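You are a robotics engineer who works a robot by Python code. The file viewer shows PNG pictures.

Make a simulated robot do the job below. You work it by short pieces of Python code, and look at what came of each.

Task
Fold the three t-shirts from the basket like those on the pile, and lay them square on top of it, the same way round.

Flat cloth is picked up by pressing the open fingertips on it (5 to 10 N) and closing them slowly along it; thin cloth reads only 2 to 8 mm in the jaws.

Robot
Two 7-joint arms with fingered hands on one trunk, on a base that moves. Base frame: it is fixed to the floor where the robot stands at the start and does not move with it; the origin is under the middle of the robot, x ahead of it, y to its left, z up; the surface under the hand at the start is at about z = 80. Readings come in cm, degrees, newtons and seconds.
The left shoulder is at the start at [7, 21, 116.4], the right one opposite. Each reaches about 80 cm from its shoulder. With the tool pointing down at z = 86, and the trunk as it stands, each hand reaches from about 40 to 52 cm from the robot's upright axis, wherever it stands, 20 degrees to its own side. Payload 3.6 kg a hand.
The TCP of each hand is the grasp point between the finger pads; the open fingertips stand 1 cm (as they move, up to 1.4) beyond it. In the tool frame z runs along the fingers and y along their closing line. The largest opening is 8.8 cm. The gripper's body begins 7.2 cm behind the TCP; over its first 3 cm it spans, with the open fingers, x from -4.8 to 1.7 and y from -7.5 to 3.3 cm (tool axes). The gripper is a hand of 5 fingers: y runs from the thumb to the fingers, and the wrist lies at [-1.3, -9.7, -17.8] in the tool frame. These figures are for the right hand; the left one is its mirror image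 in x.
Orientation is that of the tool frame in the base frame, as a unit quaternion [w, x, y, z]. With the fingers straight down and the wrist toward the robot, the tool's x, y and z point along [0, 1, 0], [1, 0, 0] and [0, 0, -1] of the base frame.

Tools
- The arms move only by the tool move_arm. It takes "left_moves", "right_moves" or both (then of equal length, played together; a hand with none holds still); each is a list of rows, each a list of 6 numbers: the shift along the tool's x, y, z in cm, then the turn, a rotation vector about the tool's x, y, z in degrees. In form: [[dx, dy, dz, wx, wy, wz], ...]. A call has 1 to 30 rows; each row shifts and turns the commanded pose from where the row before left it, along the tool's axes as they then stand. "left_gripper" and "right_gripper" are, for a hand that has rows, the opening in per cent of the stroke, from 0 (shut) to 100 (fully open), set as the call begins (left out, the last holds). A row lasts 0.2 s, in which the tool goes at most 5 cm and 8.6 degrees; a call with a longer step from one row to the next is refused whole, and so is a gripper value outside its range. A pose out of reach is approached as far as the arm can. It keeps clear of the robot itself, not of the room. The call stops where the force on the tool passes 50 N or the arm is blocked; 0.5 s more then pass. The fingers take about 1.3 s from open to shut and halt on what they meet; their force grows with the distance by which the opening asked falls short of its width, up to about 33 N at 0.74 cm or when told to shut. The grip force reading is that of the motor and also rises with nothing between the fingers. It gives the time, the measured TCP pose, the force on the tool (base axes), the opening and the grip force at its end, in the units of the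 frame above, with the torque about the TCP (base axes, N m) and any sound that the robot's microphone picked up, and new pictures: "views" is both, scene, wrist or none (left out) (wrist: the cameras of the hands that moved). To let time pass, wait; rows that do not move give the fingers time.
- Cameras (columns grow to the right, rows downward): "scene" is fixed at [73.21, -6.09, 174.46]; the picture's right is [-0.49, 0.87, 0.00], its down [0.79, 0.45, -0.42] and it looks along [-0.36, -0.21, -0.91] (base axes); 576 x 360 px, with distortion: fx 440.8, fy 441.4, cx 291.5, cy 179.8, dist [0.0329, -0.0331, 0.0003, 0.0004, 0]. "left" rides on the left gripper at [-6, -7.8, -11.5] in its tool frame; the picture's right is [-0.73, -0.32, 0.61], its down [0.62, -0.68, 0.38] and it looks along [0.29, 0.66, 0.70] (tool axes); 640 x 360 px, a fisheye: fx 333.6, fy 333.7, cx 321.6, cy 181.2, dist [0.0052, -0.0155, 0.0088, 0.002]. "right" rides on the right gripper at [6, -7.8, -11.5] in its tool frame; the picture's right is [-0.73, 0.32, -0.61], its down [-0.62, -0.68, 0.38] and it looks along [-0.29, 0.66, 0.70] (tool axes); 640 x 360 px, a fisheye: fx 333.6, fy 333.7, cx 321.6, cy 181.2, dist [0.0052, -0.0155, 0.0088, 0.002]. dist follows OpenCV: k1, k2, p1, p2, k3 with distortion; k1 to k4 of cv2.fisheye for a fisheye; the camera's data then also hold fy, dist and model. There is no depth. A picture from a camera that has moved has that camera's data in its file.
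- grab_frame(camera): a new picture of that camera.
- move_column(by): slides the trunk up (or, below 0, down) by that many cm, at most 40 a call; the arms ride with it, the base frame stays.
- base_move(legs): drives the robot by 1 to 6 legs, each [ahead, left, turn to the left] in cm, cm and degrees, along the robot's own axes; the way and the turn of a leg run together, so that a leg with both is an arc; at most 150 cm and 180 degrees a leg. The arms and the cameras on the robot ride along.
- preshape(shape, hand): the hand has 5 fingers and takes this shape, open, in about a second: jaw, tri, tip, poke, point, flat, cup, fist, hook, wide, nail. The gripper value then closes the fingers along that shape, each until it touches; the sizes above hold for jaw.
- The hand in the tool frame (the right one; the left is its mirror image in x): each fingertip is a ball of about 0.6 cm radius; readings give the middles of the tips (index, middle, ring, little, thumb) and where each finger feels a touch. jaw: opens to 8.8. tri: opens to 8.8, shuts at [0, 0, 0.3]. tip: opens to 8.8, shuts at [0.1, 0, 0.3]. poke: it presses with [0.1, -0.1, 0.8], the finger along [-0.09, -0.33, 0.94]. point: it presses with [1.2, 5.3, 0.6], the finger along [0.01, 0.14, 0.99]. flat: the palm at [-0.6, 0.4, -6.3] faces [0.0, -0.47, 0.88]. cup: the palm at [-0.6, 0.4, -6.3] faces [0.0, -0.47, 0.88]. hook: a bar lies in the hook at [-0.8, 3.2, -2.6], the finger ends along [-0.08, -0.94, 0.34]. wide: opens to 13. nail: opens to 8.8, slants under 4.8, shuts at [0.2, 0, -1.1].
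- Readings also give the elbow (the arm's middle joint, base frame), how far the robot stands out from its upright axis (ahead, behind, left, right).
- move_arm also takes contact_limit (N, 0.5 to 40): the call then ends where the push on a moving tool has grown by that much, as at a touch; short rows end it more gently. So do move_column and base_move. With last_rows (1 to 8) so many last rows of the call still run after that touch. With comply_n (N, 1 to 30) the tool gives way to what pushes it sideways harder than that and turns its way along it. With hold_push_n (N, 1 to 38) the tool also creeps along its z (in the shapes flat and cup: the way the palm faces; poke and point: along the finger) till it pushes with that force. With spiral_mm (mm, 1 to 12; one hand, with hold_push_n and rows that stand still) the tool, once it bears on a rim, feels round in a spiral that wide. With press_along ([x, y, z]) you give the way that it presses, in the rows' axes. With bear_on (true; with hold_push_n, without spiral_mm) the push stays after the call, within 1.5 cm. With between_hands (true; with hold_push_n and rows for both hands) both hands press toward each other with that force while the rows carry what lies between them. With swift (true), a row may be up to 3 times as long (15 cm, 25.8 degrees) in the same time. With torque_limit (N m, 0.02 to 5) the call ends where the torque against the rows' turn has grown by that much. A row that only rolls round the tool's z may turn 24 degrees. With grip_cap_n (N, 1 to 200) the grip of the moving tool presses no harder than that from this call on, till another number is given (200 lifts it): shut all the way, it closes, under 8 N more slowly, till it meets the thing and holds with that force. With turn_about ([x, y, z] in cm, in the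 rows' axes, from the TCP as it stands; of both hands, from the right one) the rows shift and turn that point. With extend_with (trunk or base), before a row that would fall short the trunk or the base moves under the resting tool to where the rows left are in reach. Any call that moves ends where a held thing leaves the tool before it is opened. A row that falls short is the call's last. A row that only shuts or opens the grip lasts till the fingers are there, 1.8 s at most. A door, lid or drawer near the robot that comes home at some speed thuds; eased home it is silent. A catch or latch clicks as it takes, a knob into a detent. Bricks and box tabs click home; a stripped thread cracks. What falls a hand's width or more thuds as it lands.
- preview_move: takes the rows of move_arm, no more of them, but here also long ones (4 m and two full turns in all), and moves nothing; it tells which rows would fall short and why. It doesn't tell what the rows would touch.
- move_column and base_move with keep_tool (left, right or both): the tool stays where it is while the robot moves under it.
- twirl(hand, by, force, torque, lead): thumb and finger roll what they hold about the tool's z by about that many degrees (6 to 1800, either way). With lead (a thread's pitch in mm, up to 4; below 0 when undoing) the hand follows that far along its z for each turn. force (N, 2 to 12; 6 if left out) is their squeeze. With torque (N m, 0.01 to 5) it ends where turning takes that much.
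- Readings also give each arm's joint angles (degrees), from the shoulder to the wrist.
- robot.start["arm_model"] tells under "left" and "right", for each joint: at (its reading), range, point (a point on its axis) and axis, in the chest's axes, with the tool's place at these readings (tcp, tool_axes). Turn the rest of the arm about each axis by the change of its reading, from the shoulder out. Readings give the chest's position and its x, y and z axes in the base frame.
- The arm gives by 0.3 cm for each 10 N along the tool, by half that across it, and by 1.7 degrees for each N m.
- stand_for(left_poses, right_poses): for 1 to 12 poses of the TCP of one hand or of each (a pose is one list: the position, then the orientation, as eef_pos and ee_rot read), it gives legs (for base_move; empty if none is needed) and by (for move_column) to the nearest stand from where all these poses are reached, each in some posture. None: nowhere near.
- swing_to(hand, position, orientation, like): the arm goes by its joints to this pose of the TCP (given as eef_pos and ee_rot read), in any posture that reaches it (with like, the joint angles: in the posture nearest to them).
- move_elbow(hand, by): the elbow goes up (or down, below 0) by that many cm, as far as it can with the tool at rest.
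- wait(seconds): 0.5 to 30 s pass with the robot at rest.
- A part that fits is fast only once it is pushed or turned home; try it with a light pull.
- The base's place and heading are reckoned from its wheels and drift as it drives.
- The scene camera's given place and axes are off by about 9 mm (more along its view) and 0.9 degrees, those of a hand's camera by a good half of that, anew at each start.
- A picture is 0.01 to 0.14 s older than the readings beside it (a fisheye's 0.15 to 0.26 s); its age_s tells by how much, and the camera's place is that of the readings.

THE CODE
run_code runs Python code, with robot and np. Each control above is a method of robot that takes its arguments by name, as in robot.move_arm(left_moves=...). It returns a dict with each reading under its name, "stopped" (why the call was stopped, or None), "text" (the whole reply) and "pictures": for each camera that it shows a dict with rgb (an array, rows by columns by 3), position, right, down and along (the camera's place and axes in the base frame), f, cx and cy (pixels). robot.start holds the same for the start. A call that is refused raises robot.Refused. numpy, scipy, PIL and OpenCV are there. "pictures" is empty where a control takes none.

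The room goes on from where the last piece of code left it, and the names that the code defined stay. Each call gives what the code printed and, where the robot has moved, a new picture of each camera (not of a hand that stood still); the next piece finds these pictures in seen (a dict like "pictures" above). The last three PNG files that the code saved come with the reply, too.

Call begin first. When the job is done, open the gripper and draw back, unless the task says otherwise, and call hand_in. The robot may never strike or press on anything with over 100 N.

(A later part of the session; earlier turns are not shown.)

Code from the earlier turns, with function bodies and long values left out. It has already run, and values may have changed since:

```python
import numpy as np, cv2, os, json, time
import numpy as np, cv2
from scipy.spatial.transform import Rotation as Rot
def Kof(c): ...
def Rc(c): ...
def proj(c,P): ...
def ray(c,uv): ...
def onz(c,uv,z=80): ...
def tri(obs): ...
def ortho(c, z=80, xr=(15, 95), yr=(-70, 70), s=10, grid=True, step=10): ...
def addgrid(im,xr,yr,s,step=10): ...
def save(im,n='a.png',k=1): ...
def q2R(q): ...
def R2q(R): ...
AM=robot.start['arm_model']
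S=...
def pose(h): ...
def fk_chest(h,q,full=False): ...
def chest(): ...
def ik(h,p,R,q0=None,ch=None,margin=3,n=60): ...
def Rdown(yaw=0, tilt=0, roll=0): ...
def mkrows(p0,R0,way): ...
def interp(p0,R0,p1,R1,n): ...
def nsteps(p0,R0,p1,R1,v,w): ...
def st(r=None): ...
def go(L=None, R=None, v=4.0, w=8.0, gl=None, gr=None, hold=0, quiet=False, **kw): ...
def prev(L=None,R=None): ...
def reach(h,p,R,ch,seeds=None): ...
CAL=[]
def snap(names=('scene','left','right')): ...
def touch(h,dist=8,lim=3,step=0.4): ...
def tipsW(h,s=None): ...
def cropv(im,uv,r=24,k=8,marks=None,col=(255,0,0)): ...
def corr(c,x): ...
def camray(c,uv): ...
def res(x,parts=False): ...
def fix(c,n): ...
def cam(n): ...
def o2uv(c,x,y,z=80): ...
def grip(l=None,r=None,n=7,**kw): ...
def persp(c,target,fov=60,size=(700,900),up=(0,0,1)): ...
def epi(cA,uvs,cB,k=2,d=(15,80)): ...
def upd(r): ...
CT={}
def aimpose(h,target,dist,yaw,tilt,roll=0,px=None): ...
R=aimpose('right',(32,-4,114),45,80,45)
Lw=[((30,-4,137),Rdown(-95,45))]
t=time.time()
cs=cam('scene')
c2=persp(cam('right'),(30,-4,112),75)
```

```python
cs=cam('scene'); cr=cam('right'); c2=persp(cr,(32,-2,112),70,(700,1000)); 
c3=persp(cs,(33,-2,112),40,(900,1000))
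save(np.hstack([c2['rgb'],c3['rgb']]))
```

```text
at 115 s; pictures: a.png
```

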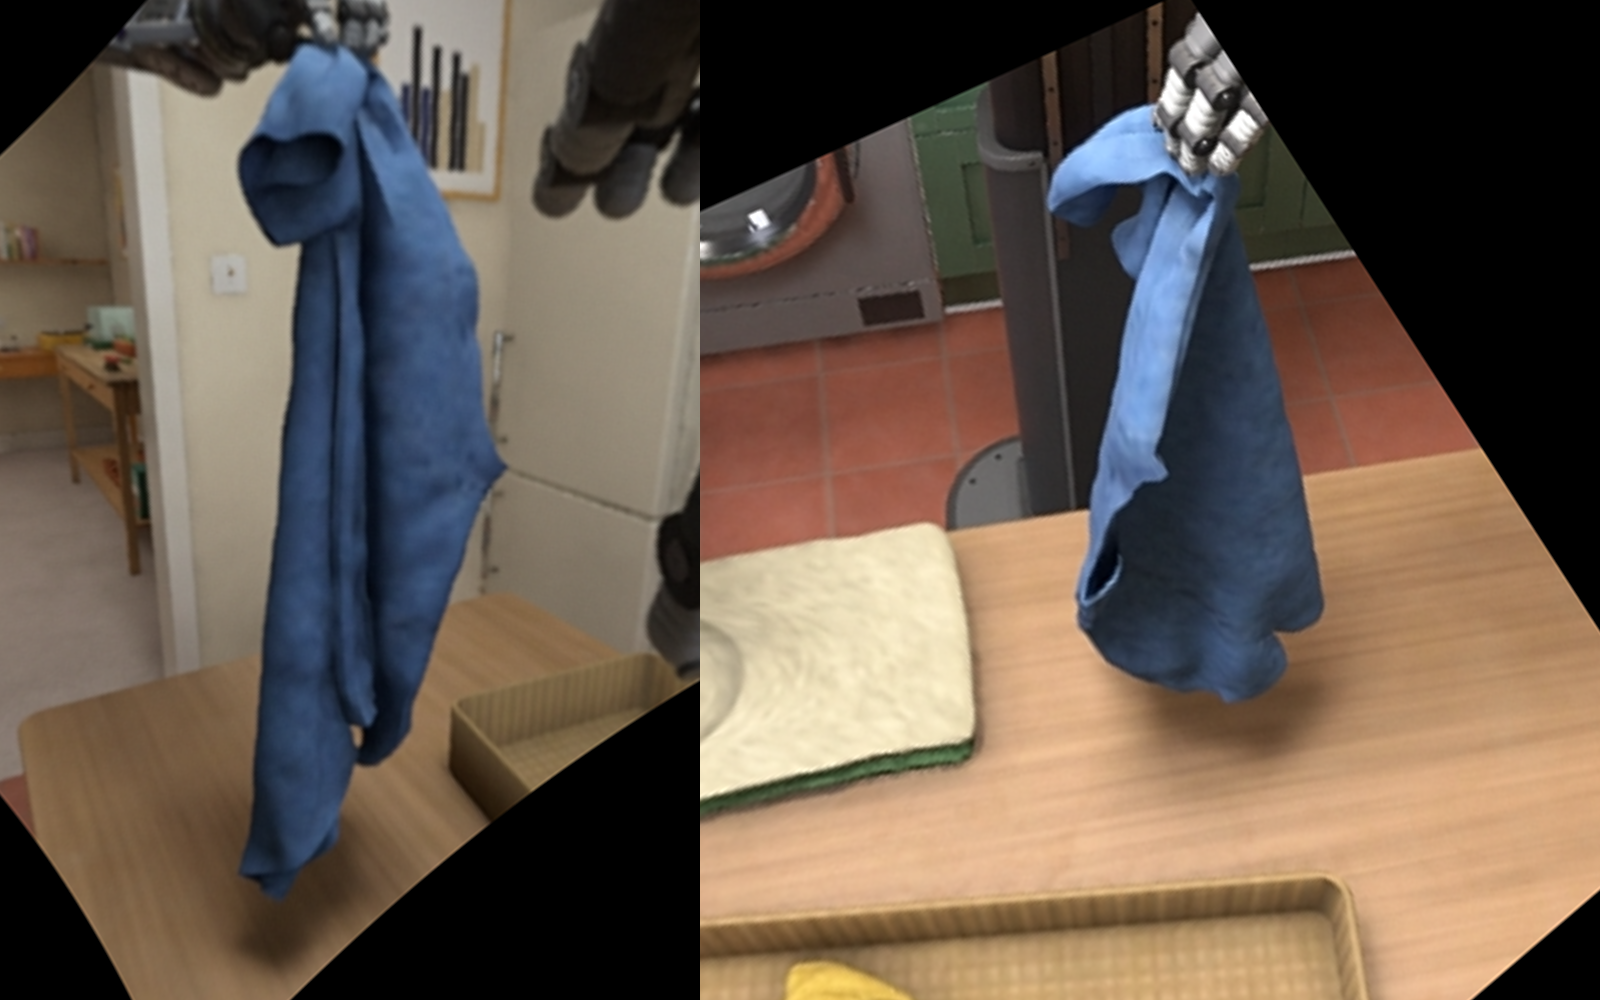

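```python
G=pose('left')[0]
def T2(a,b,cA=None,cB=None):
    P,e=tri([(cA or c2,a),(cB or c3,b)]); print(np.round(P,1),'d=%.1f'%np.linalg.norm(P-G),e); return P
T2((505,467),(465,474))
T2((240,165),(350,205))
T2((278,243),(420,250))
im=epi(c3,[(385,603),(420,550),(530,700),(620,620),(378,622)],c2,1,(50,110))
im2=epi(c2,[(475,275),(278,897),(243,875),(370,722),(370,763),(410,725)],c3,1,(20,70))
save(np.hstack([im,im2]))
```

```text
[ 37.8  -3.9 116.1] d=21.8 [array([-54.8, -34.5]), array([-42.5,  64.5])]
[ 25.7  -5.8 129. ] d=11.0 [array([19.5, 21.2]), array([  0.3, -26.4])]
[ 27.8  -2.8 126.5] d=11.2 [array([4.4, 4.2]), array([ 0.8, -6.3])]
at 115 s; pictures: a.png
```

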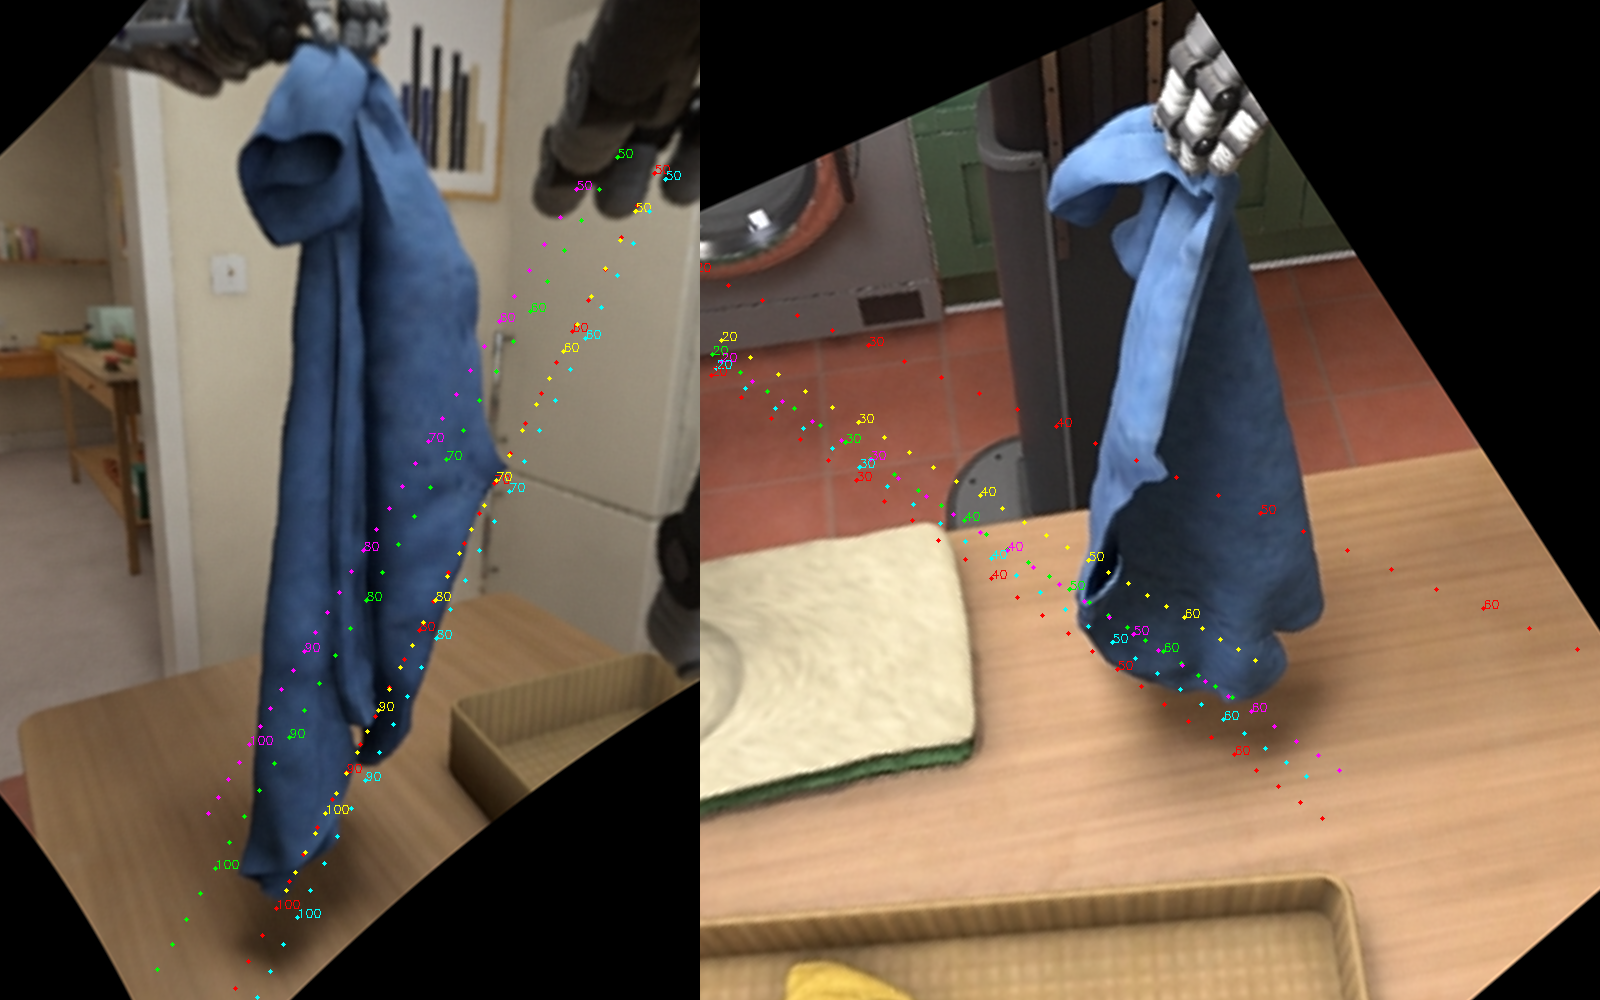

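```python
K1=T2((475,275),(465,474))
K2=T2((505,467),(385,603))
T2((410,725),(480,690)); T2((278,897),(530,700)); 
for uv in[(478,520),(460,570),(440,640),(420,700)]:
    r=ray(c2,uv)[0]; print(uv,[np.round(c2['position']+r*d,1) for d in (36,40,44)])
im2=epi(c2,[(478,520),(460,570),(440,640),(420,700)],c3,1,(20,70))
save(im2[400:800,300:700],'a.png',2.5)
```

```text
[ 40.2  -2.1 125.1] d=14.5 [array([0.5, 0.3]), array([ 0.3, -0.7])]
[ 40.2  -6.1 114.2] d=24.7 [array([-1. , -0.5]), array([-0.7,  1.1])]
[36.7 -0.9 94.3] d=42.8 [array([-7.8, -4.5]), array([-5.9,  8.2])]
[28.7  4.9 75.9] d=61.3 [array([1.6, 1. ]), array([ 1. , -1.6])]
(478, 520) [array([ 34.4, -12. , 113.5]), array([ 36.6,  -8.9, 112.2]), array([ 38.8,  -5.8, 110.9])]
(460, 570) [array([ 33.3, -12.3, 111.2]), array([ 35.4,  -9.3, 109.6]), array([ 37.4,  -6.2, 108.1])]
(440, 640) [array([ 31.8, -13.1, 108. ]), array([ 33.7, -10.2, 106.1]), array([ 35.6,  -7.2, 104.2])]
(420, 700) [array([ 30.3, -14. , 105.5]), array([ 32. , -11.1, 103.3]), array([ 33.7,  -8.2, 101.2])]
at 115 s; pictures: a.png
```

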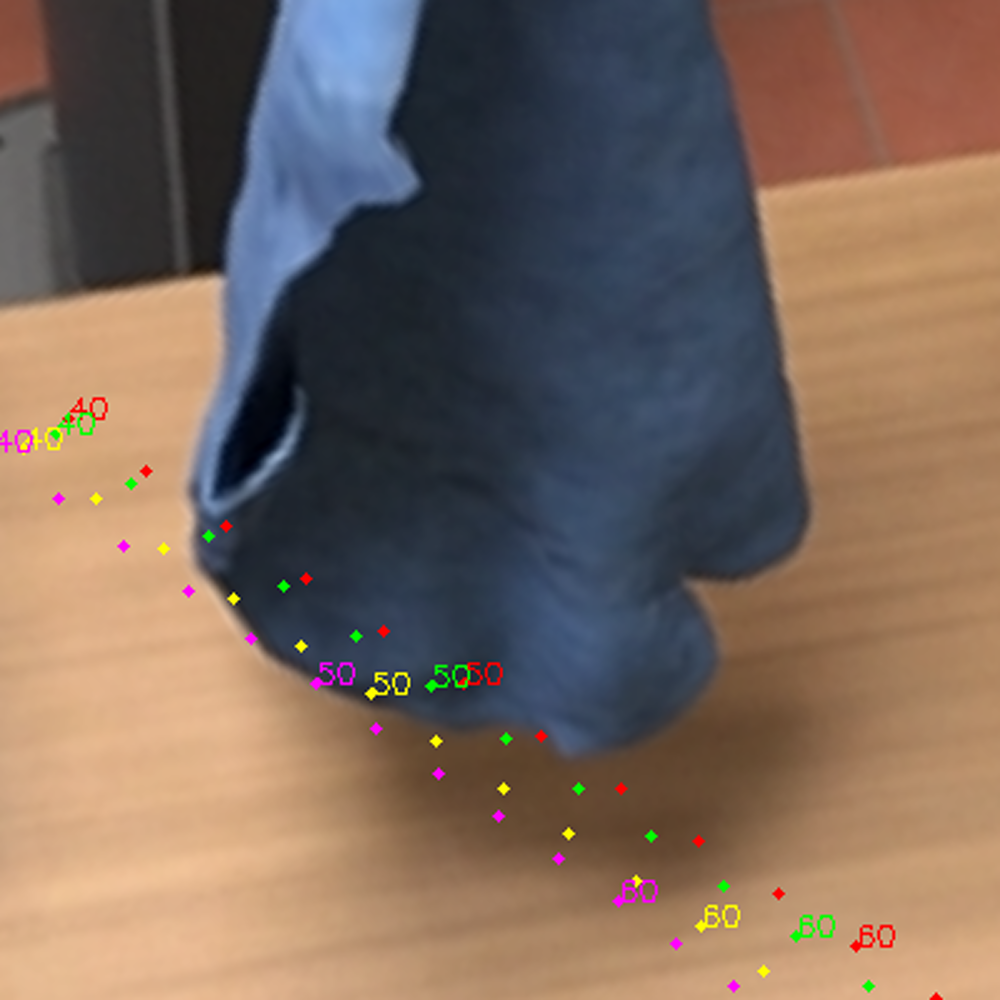

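```python
def Rside(az,pitch=0,h='right'):
    z=np.array([np.cos(np.radians(az))*np.cos(np.radians(pitch)),np.sin(np.radians(az))*np.cos(np.radians(pitch)),-np.sin(np.radians(pitch))])
    s=-90 if h=='right' else 90
    y=np.array([np.cos(np.radians(az+s)),np.sin(np.radians(az+s)),0]); x=np.cross(y,z)
    return np.array([x,y,z]).T
seedsR=[[30,30,30,90,-30,-40,0],[45,90,-60,100,60,-40,40],[10,60,-30,90,120,-30,-40],[80,70,-100,100,90,-60,60],[50,100,-80,110,120,0,-40],[40,60,-60,80,0,30,0],[40,60,-60,80,-100,30,100],[40,60,-60,80,100,40,-100]]
def sols(h,p,R,ch=None):
    o=[]
    for s in [S[h+'_joint angles']]+seedsR:
        q,e=ik(h,p,R,s,ch)
        if e<0.2: o.append(np.round(q).astype(int).tolist())
    return o
Rg=Rside(140,15)
B=np.array([34.8,-4.5,103.])
print(sols('right',B,Rg)); print(sols('right',B-9*Rg[:,2],Rg))
Rw=[((38,-28,112),Rside(100,25)),(B-9*Rg[:,2],Rg),(B,Rg)]
print(prev(R=Rw))
```

```text
[[57, 20, -88, 36, 161, -78, -38], [57, 20, -88, 36, 161, -78, -38], [57, 20, -88, 36, 161, -78, -38], [57, 20, -88, 36, 161, -78, -38], [57, 20, -88, 36, 161, -78, -38], [57, 20, -88, 36, 161, -78, -38], [63, 18, -109, 34, 2, 78, 136], [62, 18, -106, 34, -2, 78, 137], [57, 20, -88, 36, 161, -78, -38]]
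[]
right hand would fall short: row 1, 2, 3 (row 1: joint 3, 5 at its end (1 is at the shoulder); short by 17.0 cm and 77.0 degrees; another posture of the arm reaches the last pose; with extend_with the robot looks for a place from which the rows are in reach)
right fingertips at the last pose, as now bent (base frame): [[37.8, -0.6, 103.5], [38.0, -0.7, 102.2], [38.5, -1.1, 100.9], [39.8, -2.5, 100.0], [31.5, -8.3, 103.1]]
at 115 s; pictures: scene
```

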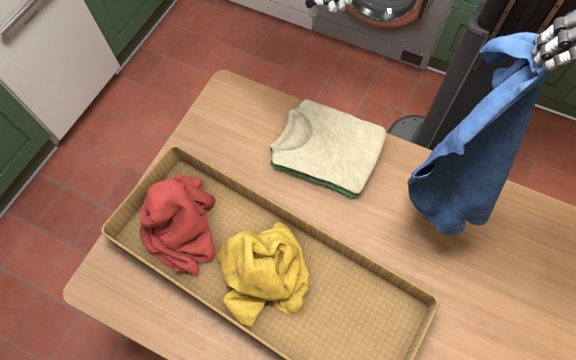

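```python
for p,R in [((24,0,141),Rdown(-90,50)),((24,3,141),Rdown(-100,50)),((24,6,141),Rdown(-110,55)),((22,6,143),Rdown(-95,60))]:
    print(prev(L=(p,R)).split('\n')[0][:230]); print(sols('left',p,R)[:1])
for az,pt in[(140,15),(130,20),(120,20)]:
    Rg=Rside(az,pt); B=np.array([27,-1,107.])
    print(az,pt,sols('right',B,Rg)[:8:3],sols('right',B-8*Rg[:,2],Rg)[:8:3])
```

```text
every row is in reach
[[130, 51, -123, 122, 36, 30, 71]]
every row is in reach
[[132, 50, -129, 114, 30, 48, 74]]
every row is in reach
[[127, 50, -128, 106, 29, 65, 74]]
every row is in reach
[[130, 63, -125, 123, 33, 44, 71]]
140 15 [[58, 37, -92, 78, 161, -54, -32], [35, 30, -53, 78, 126, -66, -12], [79, 30, -127, 78, 18, 54, 125]] [[61, 34, -88, 62, 161, -69, -30], [44, 29, -51, 61, 130, -78, -16], [79, 30, -125, 61, 15, 68, 132]]
130 20 [[58, 43, -92, 90, 160, -37, -31], [31, 37, -52, 90, 120, -52, -6], [81, 37, -128, 90, 26, 38, 116]] [[61, 45, -89, 81, 160, -50, -28], [37, 38, -48, 81, 126, -62, -9], [84, 40, -127, 81, 17, 50, 127]]
120 20 [[53, 47, -90, 98, 161, -24, -31], [27, 41, -53, 98, 117, -38, 0], [76, 43, -121, 98, 33, 26, 107]] [[57, 53, -87, 92, 161, -36, -28], [30, 45, -46, 92, 125, -49, -4], [83, 48, -125, 92, 23, 37, 121]]
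at 115 s; pictures: scene
```

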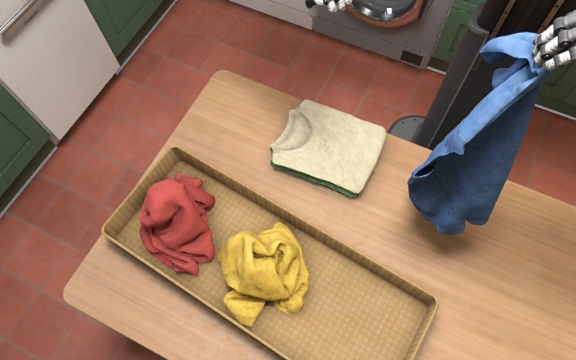

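```python
def swing(h,p,R,like=None):
    a=dict(hand=h,position=[float(v) for v in p],orientation=R2q(R))
    if like is not None: a['like']=[float(v) for v in like]
    return upd(robot.swing_to(**a))
t=time.time()
go(L=((24,5,141),Rdown(-105,52)),v=2.5,w=5)
Rg=Rside(128,15); B=np.array([25,-0.5,107.5]); pre=B-13*Rg[:,2]
q,e=ik('right',pre,Rg,[37,38,-48,81,126,-62,-9]); print(q,e)
swing('right',pre,Rg,q); st(); print(time.time()-t)
cs=cam('scene'); cr=cam('right'); c2=persp(cr,(25,0,112),80,(800,1000)); 
c3=persp(cs,(25,0,114),36,(800,1000))
save(np.hstack([c2['rgb'],c3['rgb']]))
```

```text
[ 35.86902298  39.50889768 -45.1865438   75.5233103  131.36283659
 -67.25875219 -11.15323491] 0.004689122807819214
l p=[ 23.9   5.3 141.1] z=[-0.2  -0.76 -0.62] y=[-0.16 -0.6   0.79] F=[0.8, -0.3, -1.0] w=0.00 g=33.0 q=[126, 54, -124, 111, 24, 56, 78]
r p=[ 32.8 -10.3 110.8] z=[-0.6   0.76 -0.26] y=[ 0.79  0.62 -0.  ] F=[0.0, 0.1, -1.0] w=8.79 g=0.0 q=[36, 40, -46, 77, 132, -66, -11]
base [-15.06, 0.45, -0.1] chest [-14.62, 0.15, 138.06] t=119.9 stopped=None
63.364824056625366
at 120 s; pictures: scene, right, left, a.png
```

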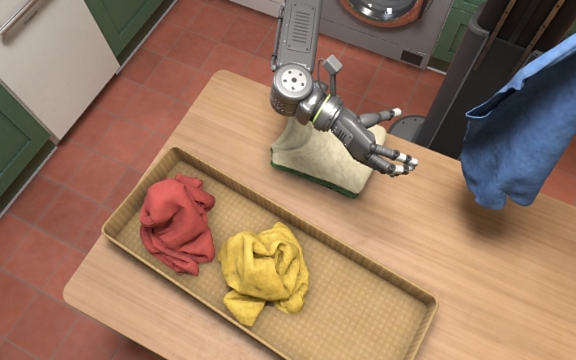

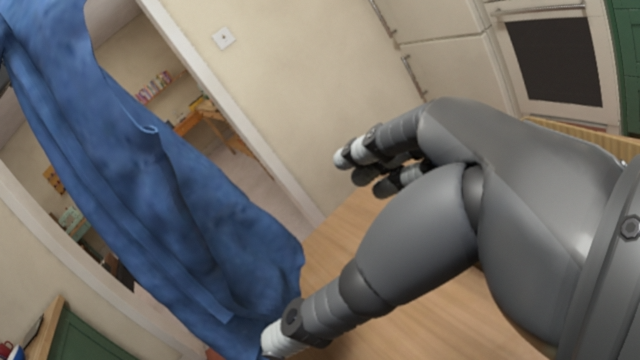

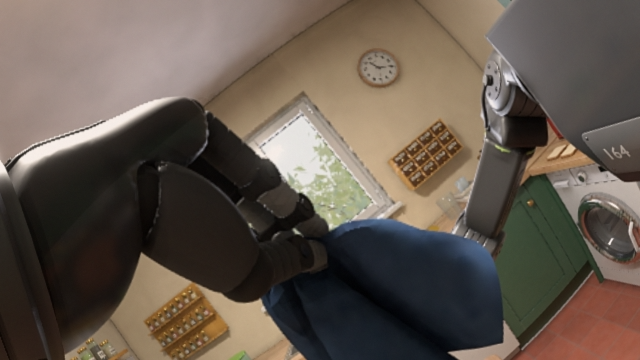

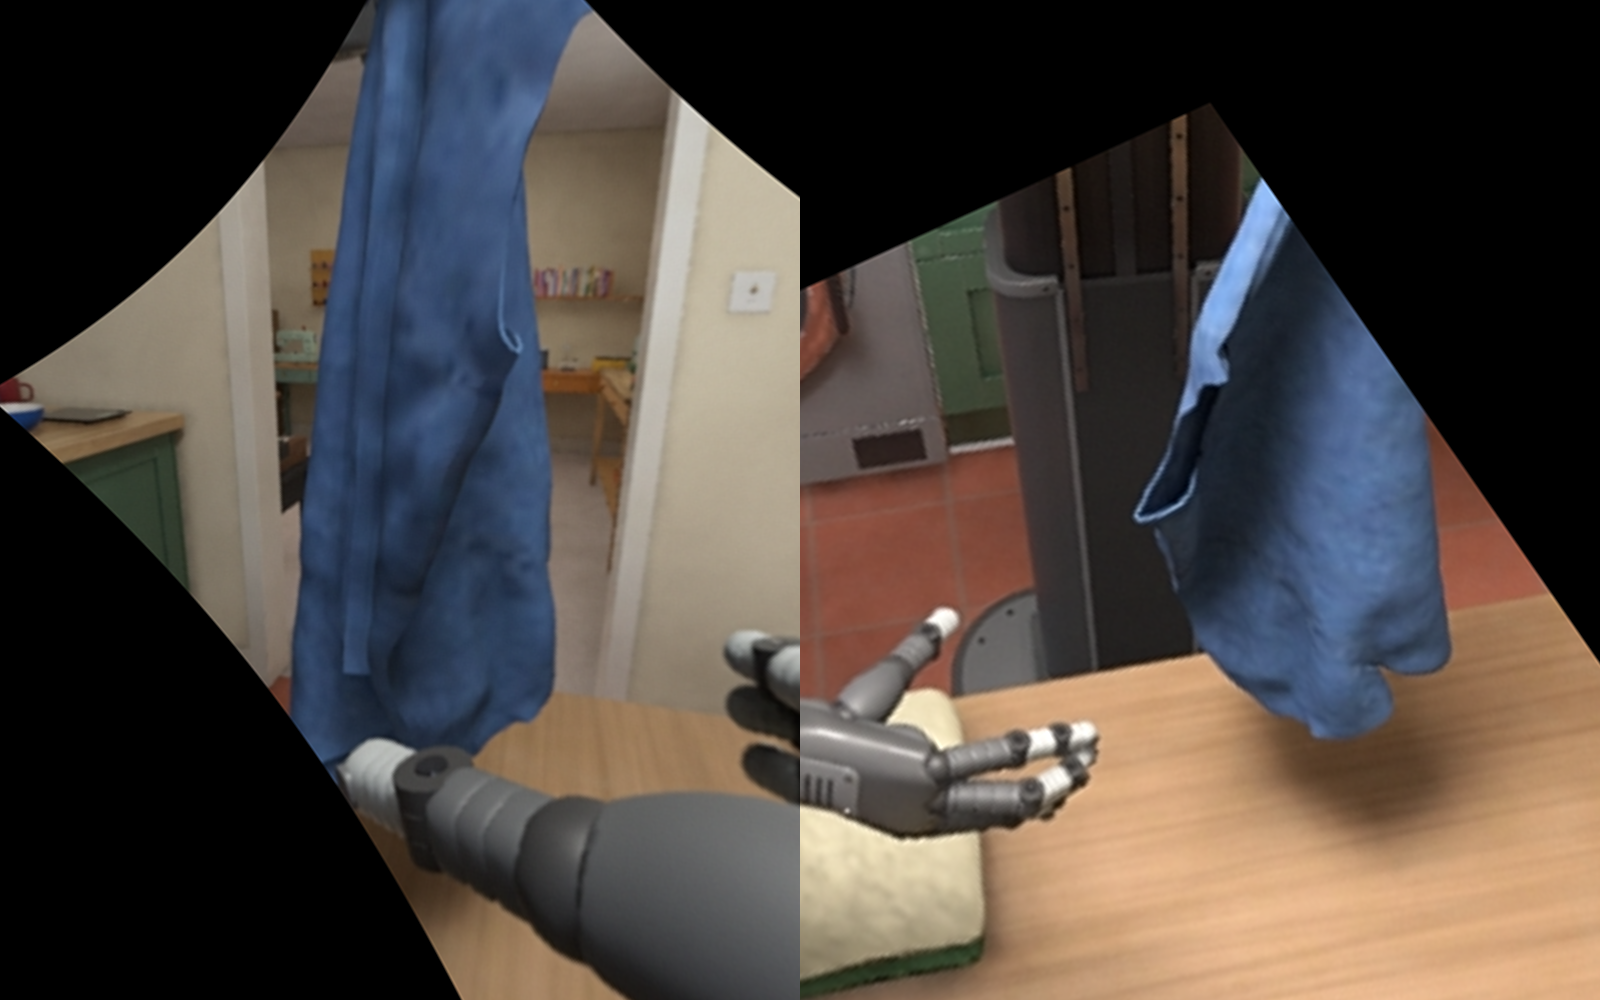

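```python
cs=cam('scene'); cr=cam('right'); c2=persp(cr,(25,0,112),80,(800,1000)); 
c3=persp(cs,(25,0,114),36,(800,1000)); G=pose('left')[0]
im2=epi(c2,[(518,350),(480,440),(445,520),(418,590),(388,660)],c3,1,(14,36))
def boost(im,g=0.6): return (255*(im/255.)**g).astype(np.uint8)
save(np.hstack([boost(c2['rgb']),im2]))
```

```text
at 120 s; pictures: a.png
```

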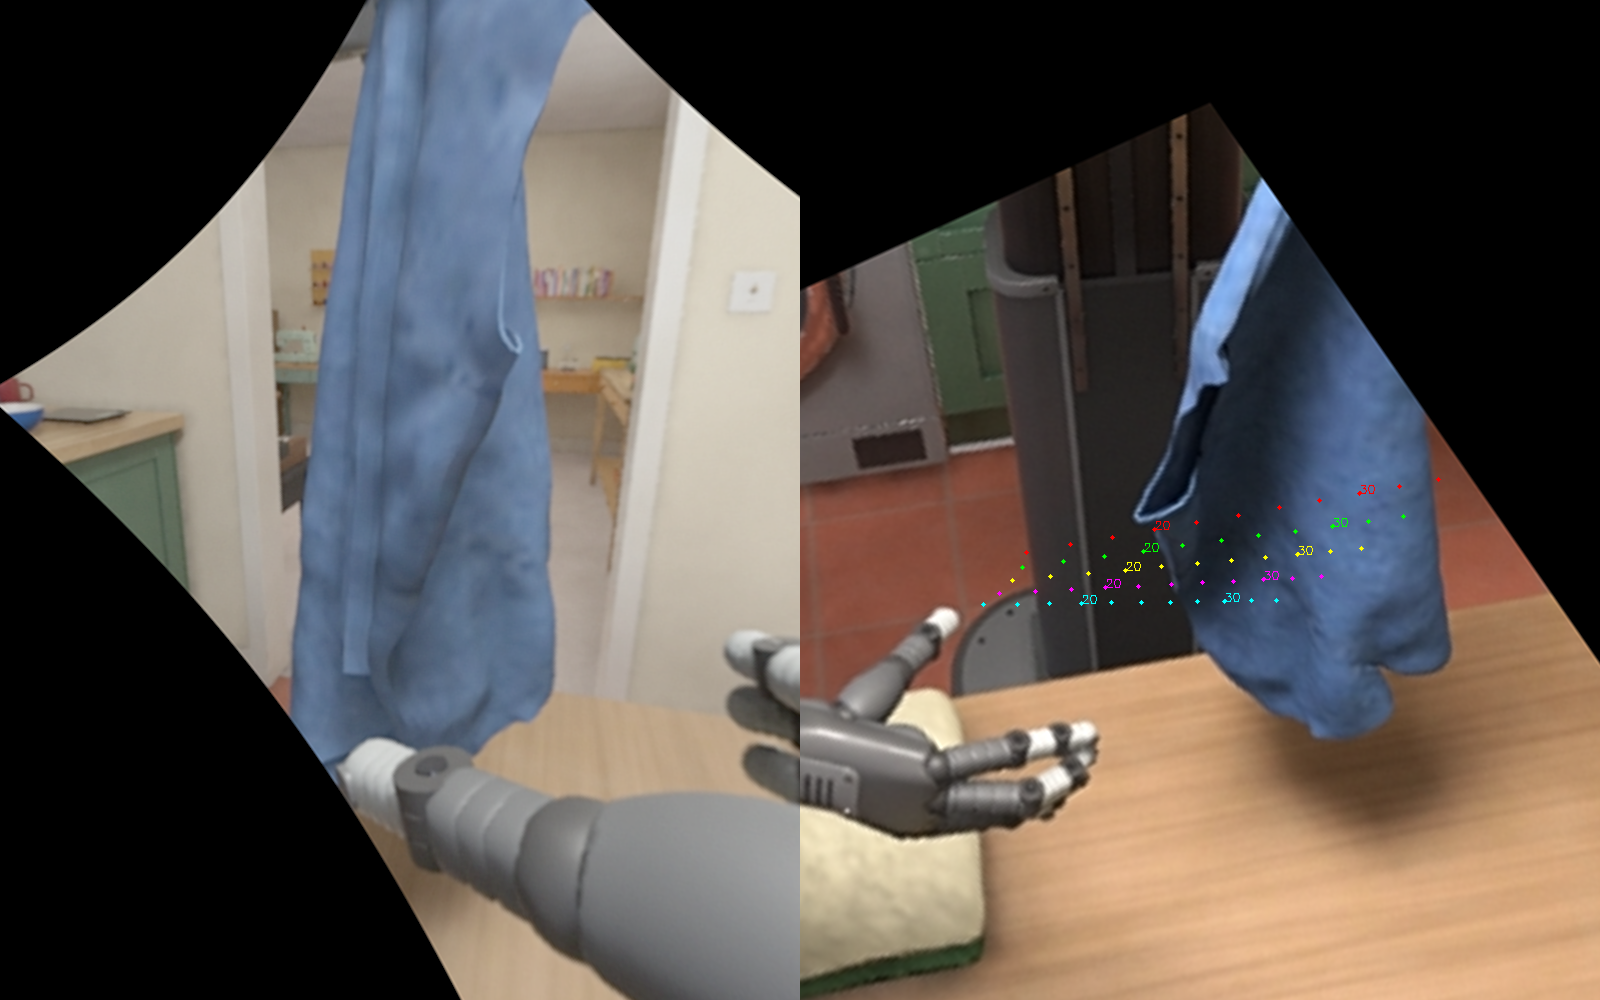

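```python
E=[c2['position']+ray(c2,uv)[0]*d for uv,d in zip([(518,350),(480,440),(445,520),(418,590),(388,660)],[19.3,20.8,22.3,24.3,26.8])]
for e in E: print(np.round(e,1),round(np.linalg.norm(e-E[0]),1))
Rg=Rside(122,15); B=E[3]*0.7+E[4]*0.3+Rg[:,2]*2.0; print(B)
t=time.time()
go(R=[(B-6*Rg[:,2],Rg),(B,Rg)],v=3,w=6,gr=80); st(); print(time.time()-t)
```

```text
[ 29.9  -3.5 118.3] 0.0
[ 28.7  -2.5 115.2] 3.4
[ 27.4  -2.  112. ] 6.9
[ 26.2  -1.5 108.7] 10.4
[ 24.8  -1.  105. ] 14.4
[ 24.76995722   0.30269905 107.10855022]
l p=[ 23.9   5.3 141.1] z=[-0.21 -0.76 -0.62] y=[-0.16 -0.6   0.79] F=[0.3, 0.8, -0.8] w=0.00 g=32.6 q=[126, 54, -124, 111, 24, 56, 78]
r p=[ 24.9   0.3 107.3] z=[-0.51  0.82 -0.26] y=[0.85 0.53 0.  ] F=[0.4, 0.0, -0.2] w=7.03 g=0.0 q=[24, 39, -53, 98, 122, -39, -4]
base [-15.06, 0.45, -0.1] chest [-14.69, 0.15, 138.15] t=121.4 stopped=None
18.350085735321045
at 122 s; pictures: scene, right
```

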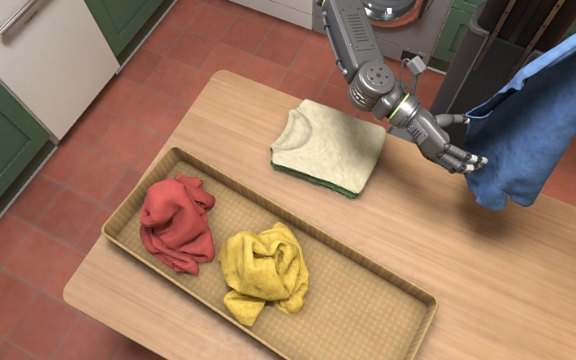

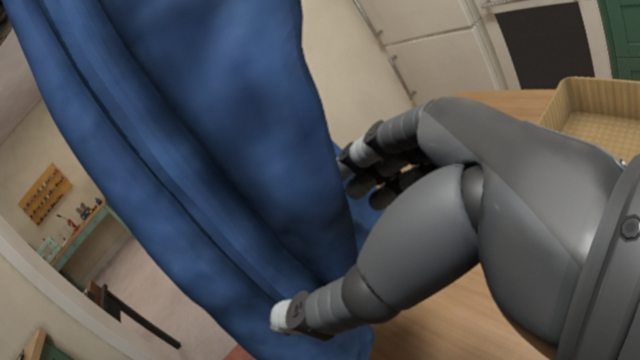

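```python
r=grip(r=0,n=1); st()
if S['right_gripper_width']>0.5: r=grip(r=0,n=4); st()
def chestAt(x,y,hd,z): 
    R=Rot.from_euler('z',hd,degrees=True).as_matrix(); return (np.array([x,y,z])+R@np.array([.3,-.35,0]),R)
def track(h,way,ch,q0,margin=3):
    qs=[];q=q0
    for p,R in way:
        q,e=ik(h,p,R,q,ch,margin); qs.append((np.round(q).astype(int).tolist(),round(e,1)))
    return qs
print(S['stands out'])
```

```text
l p=[ 23.9   5.3 141.1] z=[-0.21 -0.76 -0.62] y=[-0.16 -0.6   0.79] F=[0.2, -0.1, -0.6] w=0.00 g=32.8 q=[126, 54, -124, 111, 24, 56, 78]
r p=[ 25.    0.3 107.3] z=[-0.51  0.82 -0.26] y=[0.85 0.53 0.  ] F=[-0.9, 0.1, 0.4] w=0.00 g=33.0 q=[24, 39, -53, 98, 122, -39, -4]
base [-15.06, 0.45, -0.1] chest [-14.69, 0.14, 138.14] t=124.7 stopped=None
[50.3, 26.7, 51.9, 46.5]
at 125 s; pictures: scene, right
```

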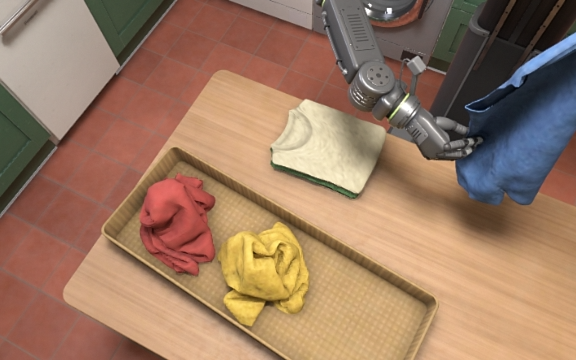

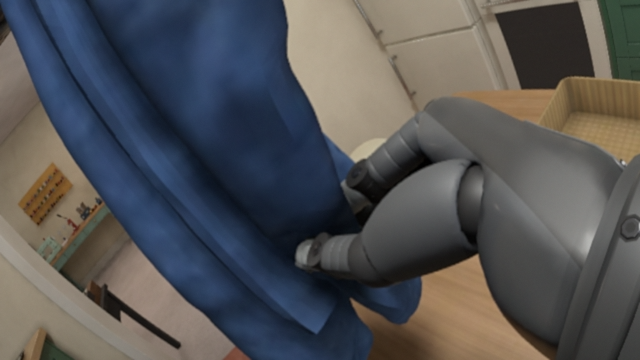

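```python
def clear(h,q):
    T,RR,pts,axs=fk_chest(h,q,True)
    camp=T+RR@CT[h]['position']
    P=[pts[3]+(pts[5]-pts[3])*s for s in(0,.25,.5,.75,1)]+[(pts[5]+T)/2,T,camp]
    P=np.array(P); d=np.maximum(np.abs(P-np.array([-2,0,-5]))-np.array([14,14,17]),0)
    d1=np.linalg.norm(d,axis=1).min()
    d=np.maximum(np.abs(P[:,:2]-np.array([-3,0]))-np.array([8,8]),0); d2=np.linalg.norm(d,axis=1).min()
    return min(d1,d2)
def jm(h,q):
    rg=np.array(AM[h]['range']); q=np.array(q); return np.minimum(q-rg[:,0],rg[:,1]-q).min()
def ok_path(h,way,ch,seeds):
    for s in seeds:
        q=s; good=True; cl=99
        for p,R in way:
            q,e=ik(h,p,R,q,ch,margin=5,n=25)
            if e>0.3: good=False;break
            cl=min(cl,clear(h,q))
        if good: return cl
    return None
t=time.time()
sL=[[120,55,-120,120,30,30,70]]; sR=[[60,60,-70,90,120,-30,-60]]
for bx,by,hd,zc in [(-15,0,0,122),(-15,15,0,122),(-15,22,0,122),(-12,28,0,122),(-15,22,0,116),(-15,10,15,122),(-12,0,30,122),(-15,22,-15,122)]:
    ch=chestAt(bx,by,hd,zc); o=[]
    for yaw,t0,t1,ro in[(-90,45,10,0),(-60,45,10,0),(-70,20,0,0)]:
        way=[((12,-6+40*s,126-43*s),Rdown(yaw,t0+(t1-t0)*s,ro)) for s in np.linspace(0,1,4)]
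        o.append(ok_path('left',way,ch,sL))
    o.append('|')
    for yaw,t0,t1,ro in[(90,30,0,0),(60,30,10,0),(90,20,0,-30),(70,30,10,-30)]:
        way=[((45,-6+40*s,126-43*s),Rdown(yaw,t0+(t1-t0)*s,ro)) for s in np.linspace(0,1,4)]
        o.append(ok_path('right',way,ch,sR))
    print(bx,by,hd,zc,[v if v is None or v=='|' else round(v,1) for v in o])
print(np.round(Rdown(90,0,-30)[:,2],2),time.time()-t)
```

```text
-15 0 0 122 [None, None, None, '|', None, None, None, None]
-15 15 0 122 [None, None, None, '|', None, None, np.float64(20.7), np.float64(20.3)]
-15 22 0 122 [None, None, None, '|', None, np.float64(23.1), np.float64(23.1), np.float64(21.6)]
-12 28 0 122 [None, None, None, '|', None, np.float64(25.6), np.float64(26.5), np.float64(22.6)]
-15 22 0 116 [None, None, None, '|', None, np.float64(25.2), np.float64(25.8), np.float64(24.1)]
-15 10 15 122 [np.float64(6.7), None, None, '|', None, np.float64(23.5), np.float64(23.2), np.float64(21.9)]
-12 0 30 122 [np.float64(6.2), None, None, '|', None, np.float64(24.2), np.float64(23.9), np.float64(23.0)]
-15 22 -15 122 [None, None, None, '|', None, None, None, None]
[ 0.5  -0.   -0.87] 0.8047256469726562
at 125 s; pictures: none, as the robot has not moved
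```

```python
def info(h,way,ch,s):
    q=s;cl=99;m=99;ee=0;qs=[]
    for p,R in way:
        q,e=ik(h,p,R,q,ch,margin=5,n=40); cl=min(cl,clear(h,q)); ee=max(ee,e); qs.append(np.round(q).astype(int).tolist())
    return round(float(ee),1),round(float(cl),1),qs[0],qs[-1]
for bx,by,hd,zc in [(-15,10,20,122),(-17,12,20,120),(-15,8,25,122)]:
    ch=chestAt(bx,by,hd,zc); print(bx,by,hd,zc)
    for yaw,t0,t1,ro in[(-90,45,10,0),(-80,50,20,0),(-90,45,20,20),(-80,50,20,20)]:
        way=[((12,-6+40*s,126-43*s),Rdown(yaw,t0+(t1-t0)*s,ro)) for s in np.linspace(0,1,6)]
        print(' L',yaw,t0,t1,ro,info('left',way,ch,sL[0]))
    for yaw,t0,t1,ro in[(90,30,0,0),(90,20,0,-30),(80,20,0,-25)]:
        way=[((45,-6+40*s,126-43*s),Rdown(yaw,t0+(t1-t0)*s,ro)) for s in np.linspace(0,1,6)]
        print(' R',yaw,t0,t1,ro,info('right',way,ch,sR[0]))
```

```text
-15 10 20 122
 L -90 45 10 0 (0.0, 6.0, [114, 7, -89, 119, 50, 0, 63], [93, 46, -142, 109, -25, 29, 68])
 L -80 50 20 0 (0.2, 3.4, [92, 4, -75, 126, 41, -27, 58], [86, 53, -138, 107, -8, 30, 52])
 L -90 45 20 20 (2.2, 2.2, [99, 3, -75, 129, 35, -36, 57], [86, 56, -142, 112, 10, 25, 14])
 L -80 50 20 20 (4.3, 0.0, [90, -2, -73, 134, 22, -55, 62], [79, 62, -134, 116, 16, 16, 9])
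 R 90 30 0 0 (0.6, 23.1, [127, 72, -114, 74, 159, -76, -68], [72, -7, -122, 14, 154, -46, -71])
 R 90 20 0 -30 (0.0, 24.2, [85, 83, -56, 99, 121, -61, -58], [62, 11, -87, 60, 47, -31, -15])
 R 80 20 0 -25 (0.0, 24.2, [90, 83, -60, 102, 114, -60, -44], [64, 9, -89, 58, 44, -35, -1])
-17 12 20 120
 L -90 45 10 0 (0.0, 7.2, [120, 3, -92, 111, 51, 6, 67], [96, 42, -141, 109, -22, 27, 71])
 L -80 50 20 0 (0.0, 4.6, [98, 1, -76, 119, 44, -23, 59], [92, 48, -141, 109, 0, 27, 50])
 L -90 45 20 20 (0.7, 3.4, [104, 0, -76, 122, 39, -32, 57], [90, 53, -142, 114, 14, 22, 15])
 L -80 50 20 20 (2.8, 1.1, [95, -5, -72, 127, 25, -51, 62], [81, 60, -132, 119, 15, 11, 15])
 R 90 30 0 0 (2.1, 23.5, [130, 70, -116, 70, 159, -76, -68], [74, -6, -123, 11, 156, -50, -74])
 R 90 20 0 -30 (0.0, 25.3, [88, 79, -54, 90, 121, -68, -61], [64, 15, -87, 62, 52, -31, -20])
 R 80 20 0 -25 (0.0, 25.2, [92, 79, -57, 93, 115, -66, -48], [66, 13, -88, 60, 49, -36, -5])
-15 8 25 122
 L -90 45 10 0 (0.0, 5.9, [117, 6, -92, 117, 49, 7, 65], [91, 42, -139, 103, -25, 34, 67])
 L -80 50 20 0 (0.0, 3.4, [95, 5, -77, 125, 44, -20, 57], [89, 45, -142, 101, -1, 35, 47])
 L -90 45 20 20 (1.0, 2.1, [99, 3, -76, 129, 38, -30, 55], [88, 50, -142, 106, 8, 30, 18])
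 L -80 50 20 20 (3.1, 0.0, [89, -2, -73, 134, 25, -50, 60], [85, 55, -139, 111, 18, 21, 10])
 R 90 30 0 0 (0.0, 23.6, [139, 77, -123, 77, 157, -76, -65], [73, -4, -126, 15, 159, -45, -71])
 R 90 20 0 -30 (0.0, 24.7, [84, 89, -54, 103, 122, -59, -55], [61, 15, -84, 62, 42, -33, -12])
 R 80 20 0 -25 (0.0, 24.8, [89, 89, -59, 105, 113, -59, -41], [63, 13, -87, 60, 41, -37, 3])
at 125 s; pictures: none, as the robot has not moved
```

```python
pL,RL=pose('left'); pR,RR=pose('right')
pL1=np.array([22,3,141.]); pR1=np.array([52,-8,141.]); RL1=Rdown(-108,50); RR1=Rdown(70,25,-35)
Lw=[];Rw=[]
n=6
for (a,Ra),(b,Rb),k in zip(interp(pL,RL,pL1,RL1,n),interp(pR,RR,pR1,RR1,n),range(n)):
    d=b-a; d=d/np.linalg.norm(d)*(32.5 if k==n-1 else 31); Lw.append((a,Ra)); Rw.append((a+d,Rb))
tx=prev(L=Lw,R=Rw); print(tx[:400])
if tx.startswith('every'):
    t=time.time(); go(L=Lw,R=Rw,v=4,w=8.5); st(); print(time.time()-t)
```

```text
every row is in reach
left fingertips at the last pose, as now bent (base frame): [[21.2, 2.8, 140.7], [22.7, 2.5, 140.6], [24.1, 2.1, 140.8], [25.4, 2.5, 141.6], [22.1, 3.4, 140.0]]
right fingertips at the last pose, as now bent (base frame): [[52.3, -7.6, 140.4], [53.1, -8.8, 141.0], [53.9, -9.5, 141.9], [54.1, -10.2, 143.4], [52.1, -8.6, 140.4]]
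l p=[ 21.8   3.  140.8] z=[-0.24 -0.73 -0.64] y=[-0.19 -0.61  0.77] F=[0.7, 0.7, -0.7] w=0.00 g=32.9 q=[126, 51, -123, 114, 24, 53, 78]
r p=[ 52.5  -8.2 140.8] z=[ 0.66  0.13 -0.74] y=[0.31 0.85 0.42] F=[-0.4, 0.0, -0.7] w=0.00 g=33.3 q=[83, 34, -56, 86, 72, -50, -26]
base [-15.06, 0.45, -0.1] chest [-14.6, 0.11, 138.37] t=131.6 stopped=None
50.340192794799805
at 132 s; pictures: scene, right, left
```

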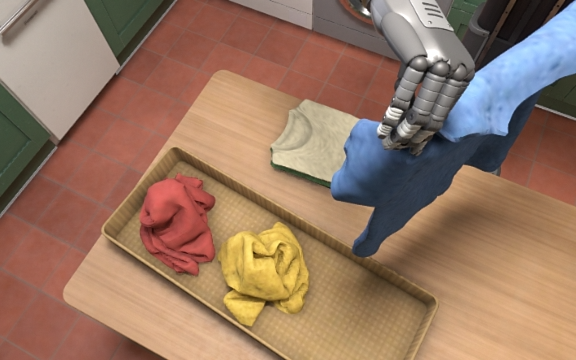

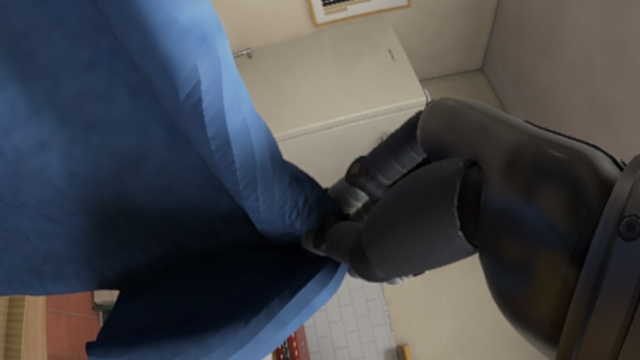

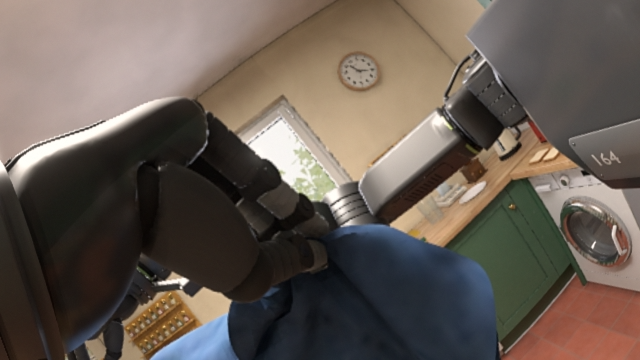

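```python
t=time.time()
r=upd(robot.base_move(legs=[[0,11.7,20]])); st()
Lw=[((14,4,143),Rdown(-90,45))]; Rw=[((46.5,4,143),Rdown(90,20,-30))]
tx=prev(L=Lw,R=Rw); print(tx[:400])
go(L=Lw,R=Rw,v=3,w=8.5)
r=upd(robot.move_column(by=-12)); st(); print(time.time()-t)
cs=cam('scene'); save(persp(cs,(30,4,108),50,(1000,1000))['rgb'])
```

```text
l p=[ 16.5  27.3 140.9] z=[ 0.03 -0.77 -0.64] y=[ 0.03 -0.64  0.77] F=[1.2, -0.3, 0.2] w=0.00 g=33.2 q=[127, 51, -123, 114, 24, 53, 78]
r p=[ 49.2  27.5 140.8] z=[ 0.57  0.34 -0.74] y=[-0.    0.91  0.42] F=[0.1, 0.4, -1.8] w=0.00 g=33.4 q=[83, 34, -55, 86, 72, -50, -26]
base [-17.14, 11.77, 20.4] chest [-16.7, 11.94, 138.31] t=135.5 stopped=None
every row is in reach
left fingertips at the last pose, as now bent (base frame): [[13.4, 3.8, 142.8], [14.9, 3.9, 142.7], [16.3, 4.0, 142.9], [17.5, 4.7, 143.7], [14.0, 4.7, 142.2]]
right fingertips at the last pose, as now bent (base frame): [[45.9, 4.8, 142.5], [47.2, 3.7, 143.1], [48.4, 3.6, 143.9], [49.0, 3.2, 145.5], [46.2, 3.9, 142.7]]
l p=[ 13.9   3.7 131.1] z=[-0.01 -0.71 -0.71] y=[-0.   -0.71  0.71] F=[0.3, -0.4, -0.3] w=0.00 g=33.5 q=[123, 19, -101, 118, 42, 19, 73]
r p=[ 46.4   3.9 131.1] z=[ 0.5   0.3  -0.81] y=[0.   0.94 0.34] F=[0.1, -0.5, -1.1] w=0.00 g=32.6 q=[78, 65, -42, 95, 104, -66, -46]
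base [-17.14, 11.77, 20.4] chest [-16.72, 11.89, 126.32] t=141.1 stopped=None
86.13911294937134
at 141 s; pictures: scene, right, left, a.png
```

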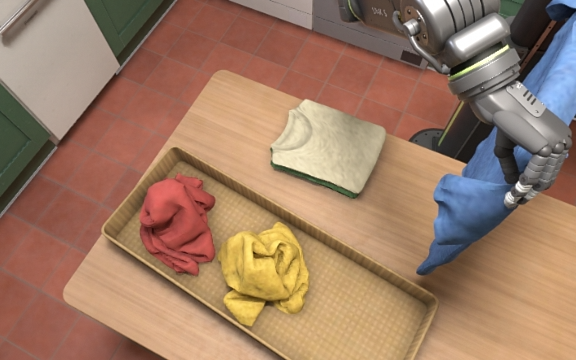

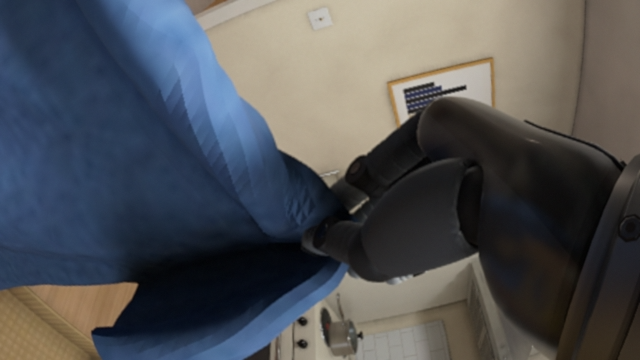

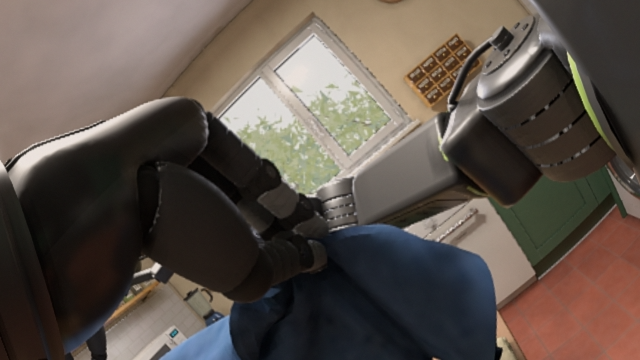

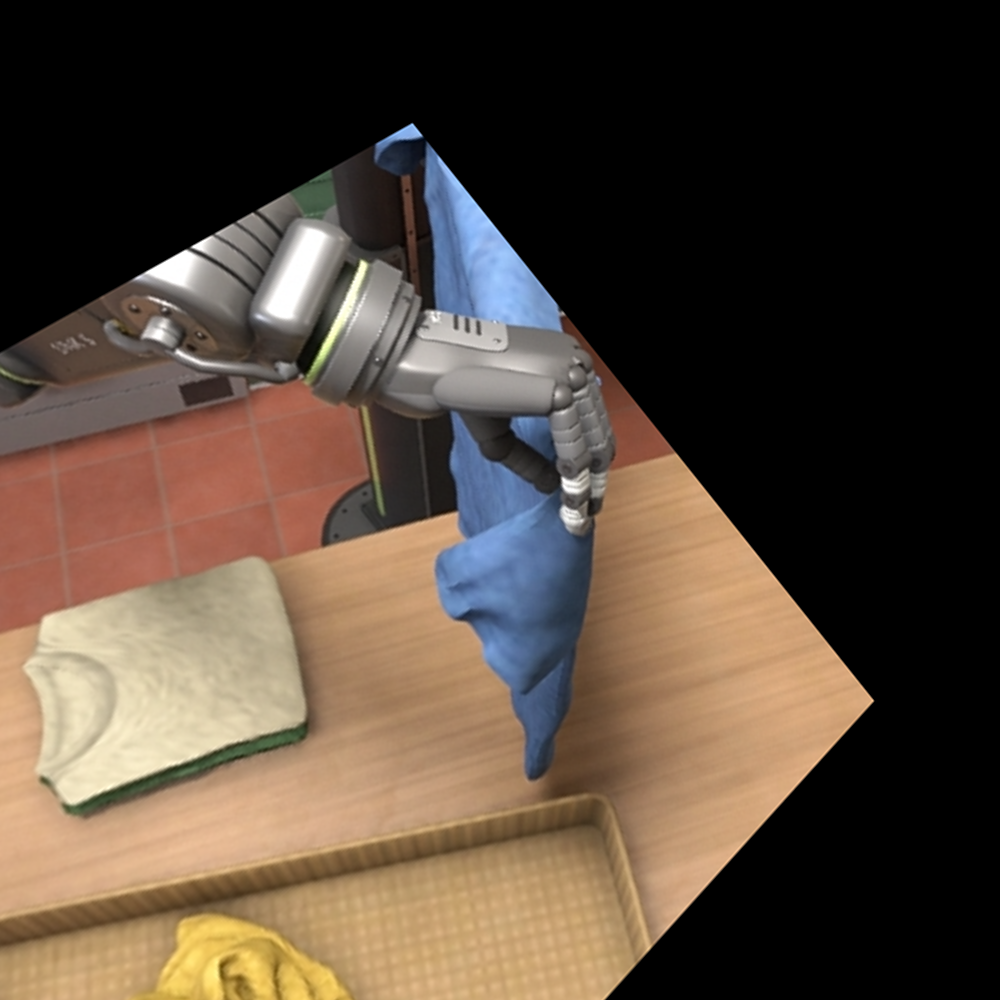

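```python
cs=cam('scene'); 
for z in (82,85,88,91): print(z,np.round(onz(cs,(420,273),z),1))
def layway(y0,z0,y1,z1,xl,xr,n=6):
    Lw=[];Rw=[]
    for s in np.linspace(0,1,n):
        Lw.append(((xl,y0+(y1-y0)*s,z0+(z1-z0)*s),Rdown(-90,45-35*s))); Rw.append(((xr,y0+(y1-y0)*s,z0+(z1-z0)*s),Rdown(90,20-20*s,-30)))
    return Lw,Rw
Lw,Rw=layway(-12,131,33,88,12.3,44.8)
print(prev(L=Lw,R=Rw)[:600])
save(cs['rgb'][150:330,380:560],'a.png',5)
```

```text
82 [42.3  4.4 82. ]
85 [43.3  4.  85. ]
88 [44.3  3.6 88. ]
91 [45.3  3.3 91. ]
every row is in reach
left fingertips at the last pose, as now bent (base frame): [[11.7, 33.2, 87.7], [13.2, 33.4, 87.6], [14.6, 33.3, 87.9], [15.8, 33.4, 89.0], [12.3, 34.3, 87.7]]
right fingertips at the last pose, as now bent (base frame): [[44.3, 33.7, 87.3], [45.6, 32.9, 88.2], [46.8, 33.1, 89.0], [47.4, 33.2, 90.6], [44.6, 33.0, 87.8]]
at 141 s; pictures: scene, a.png
```

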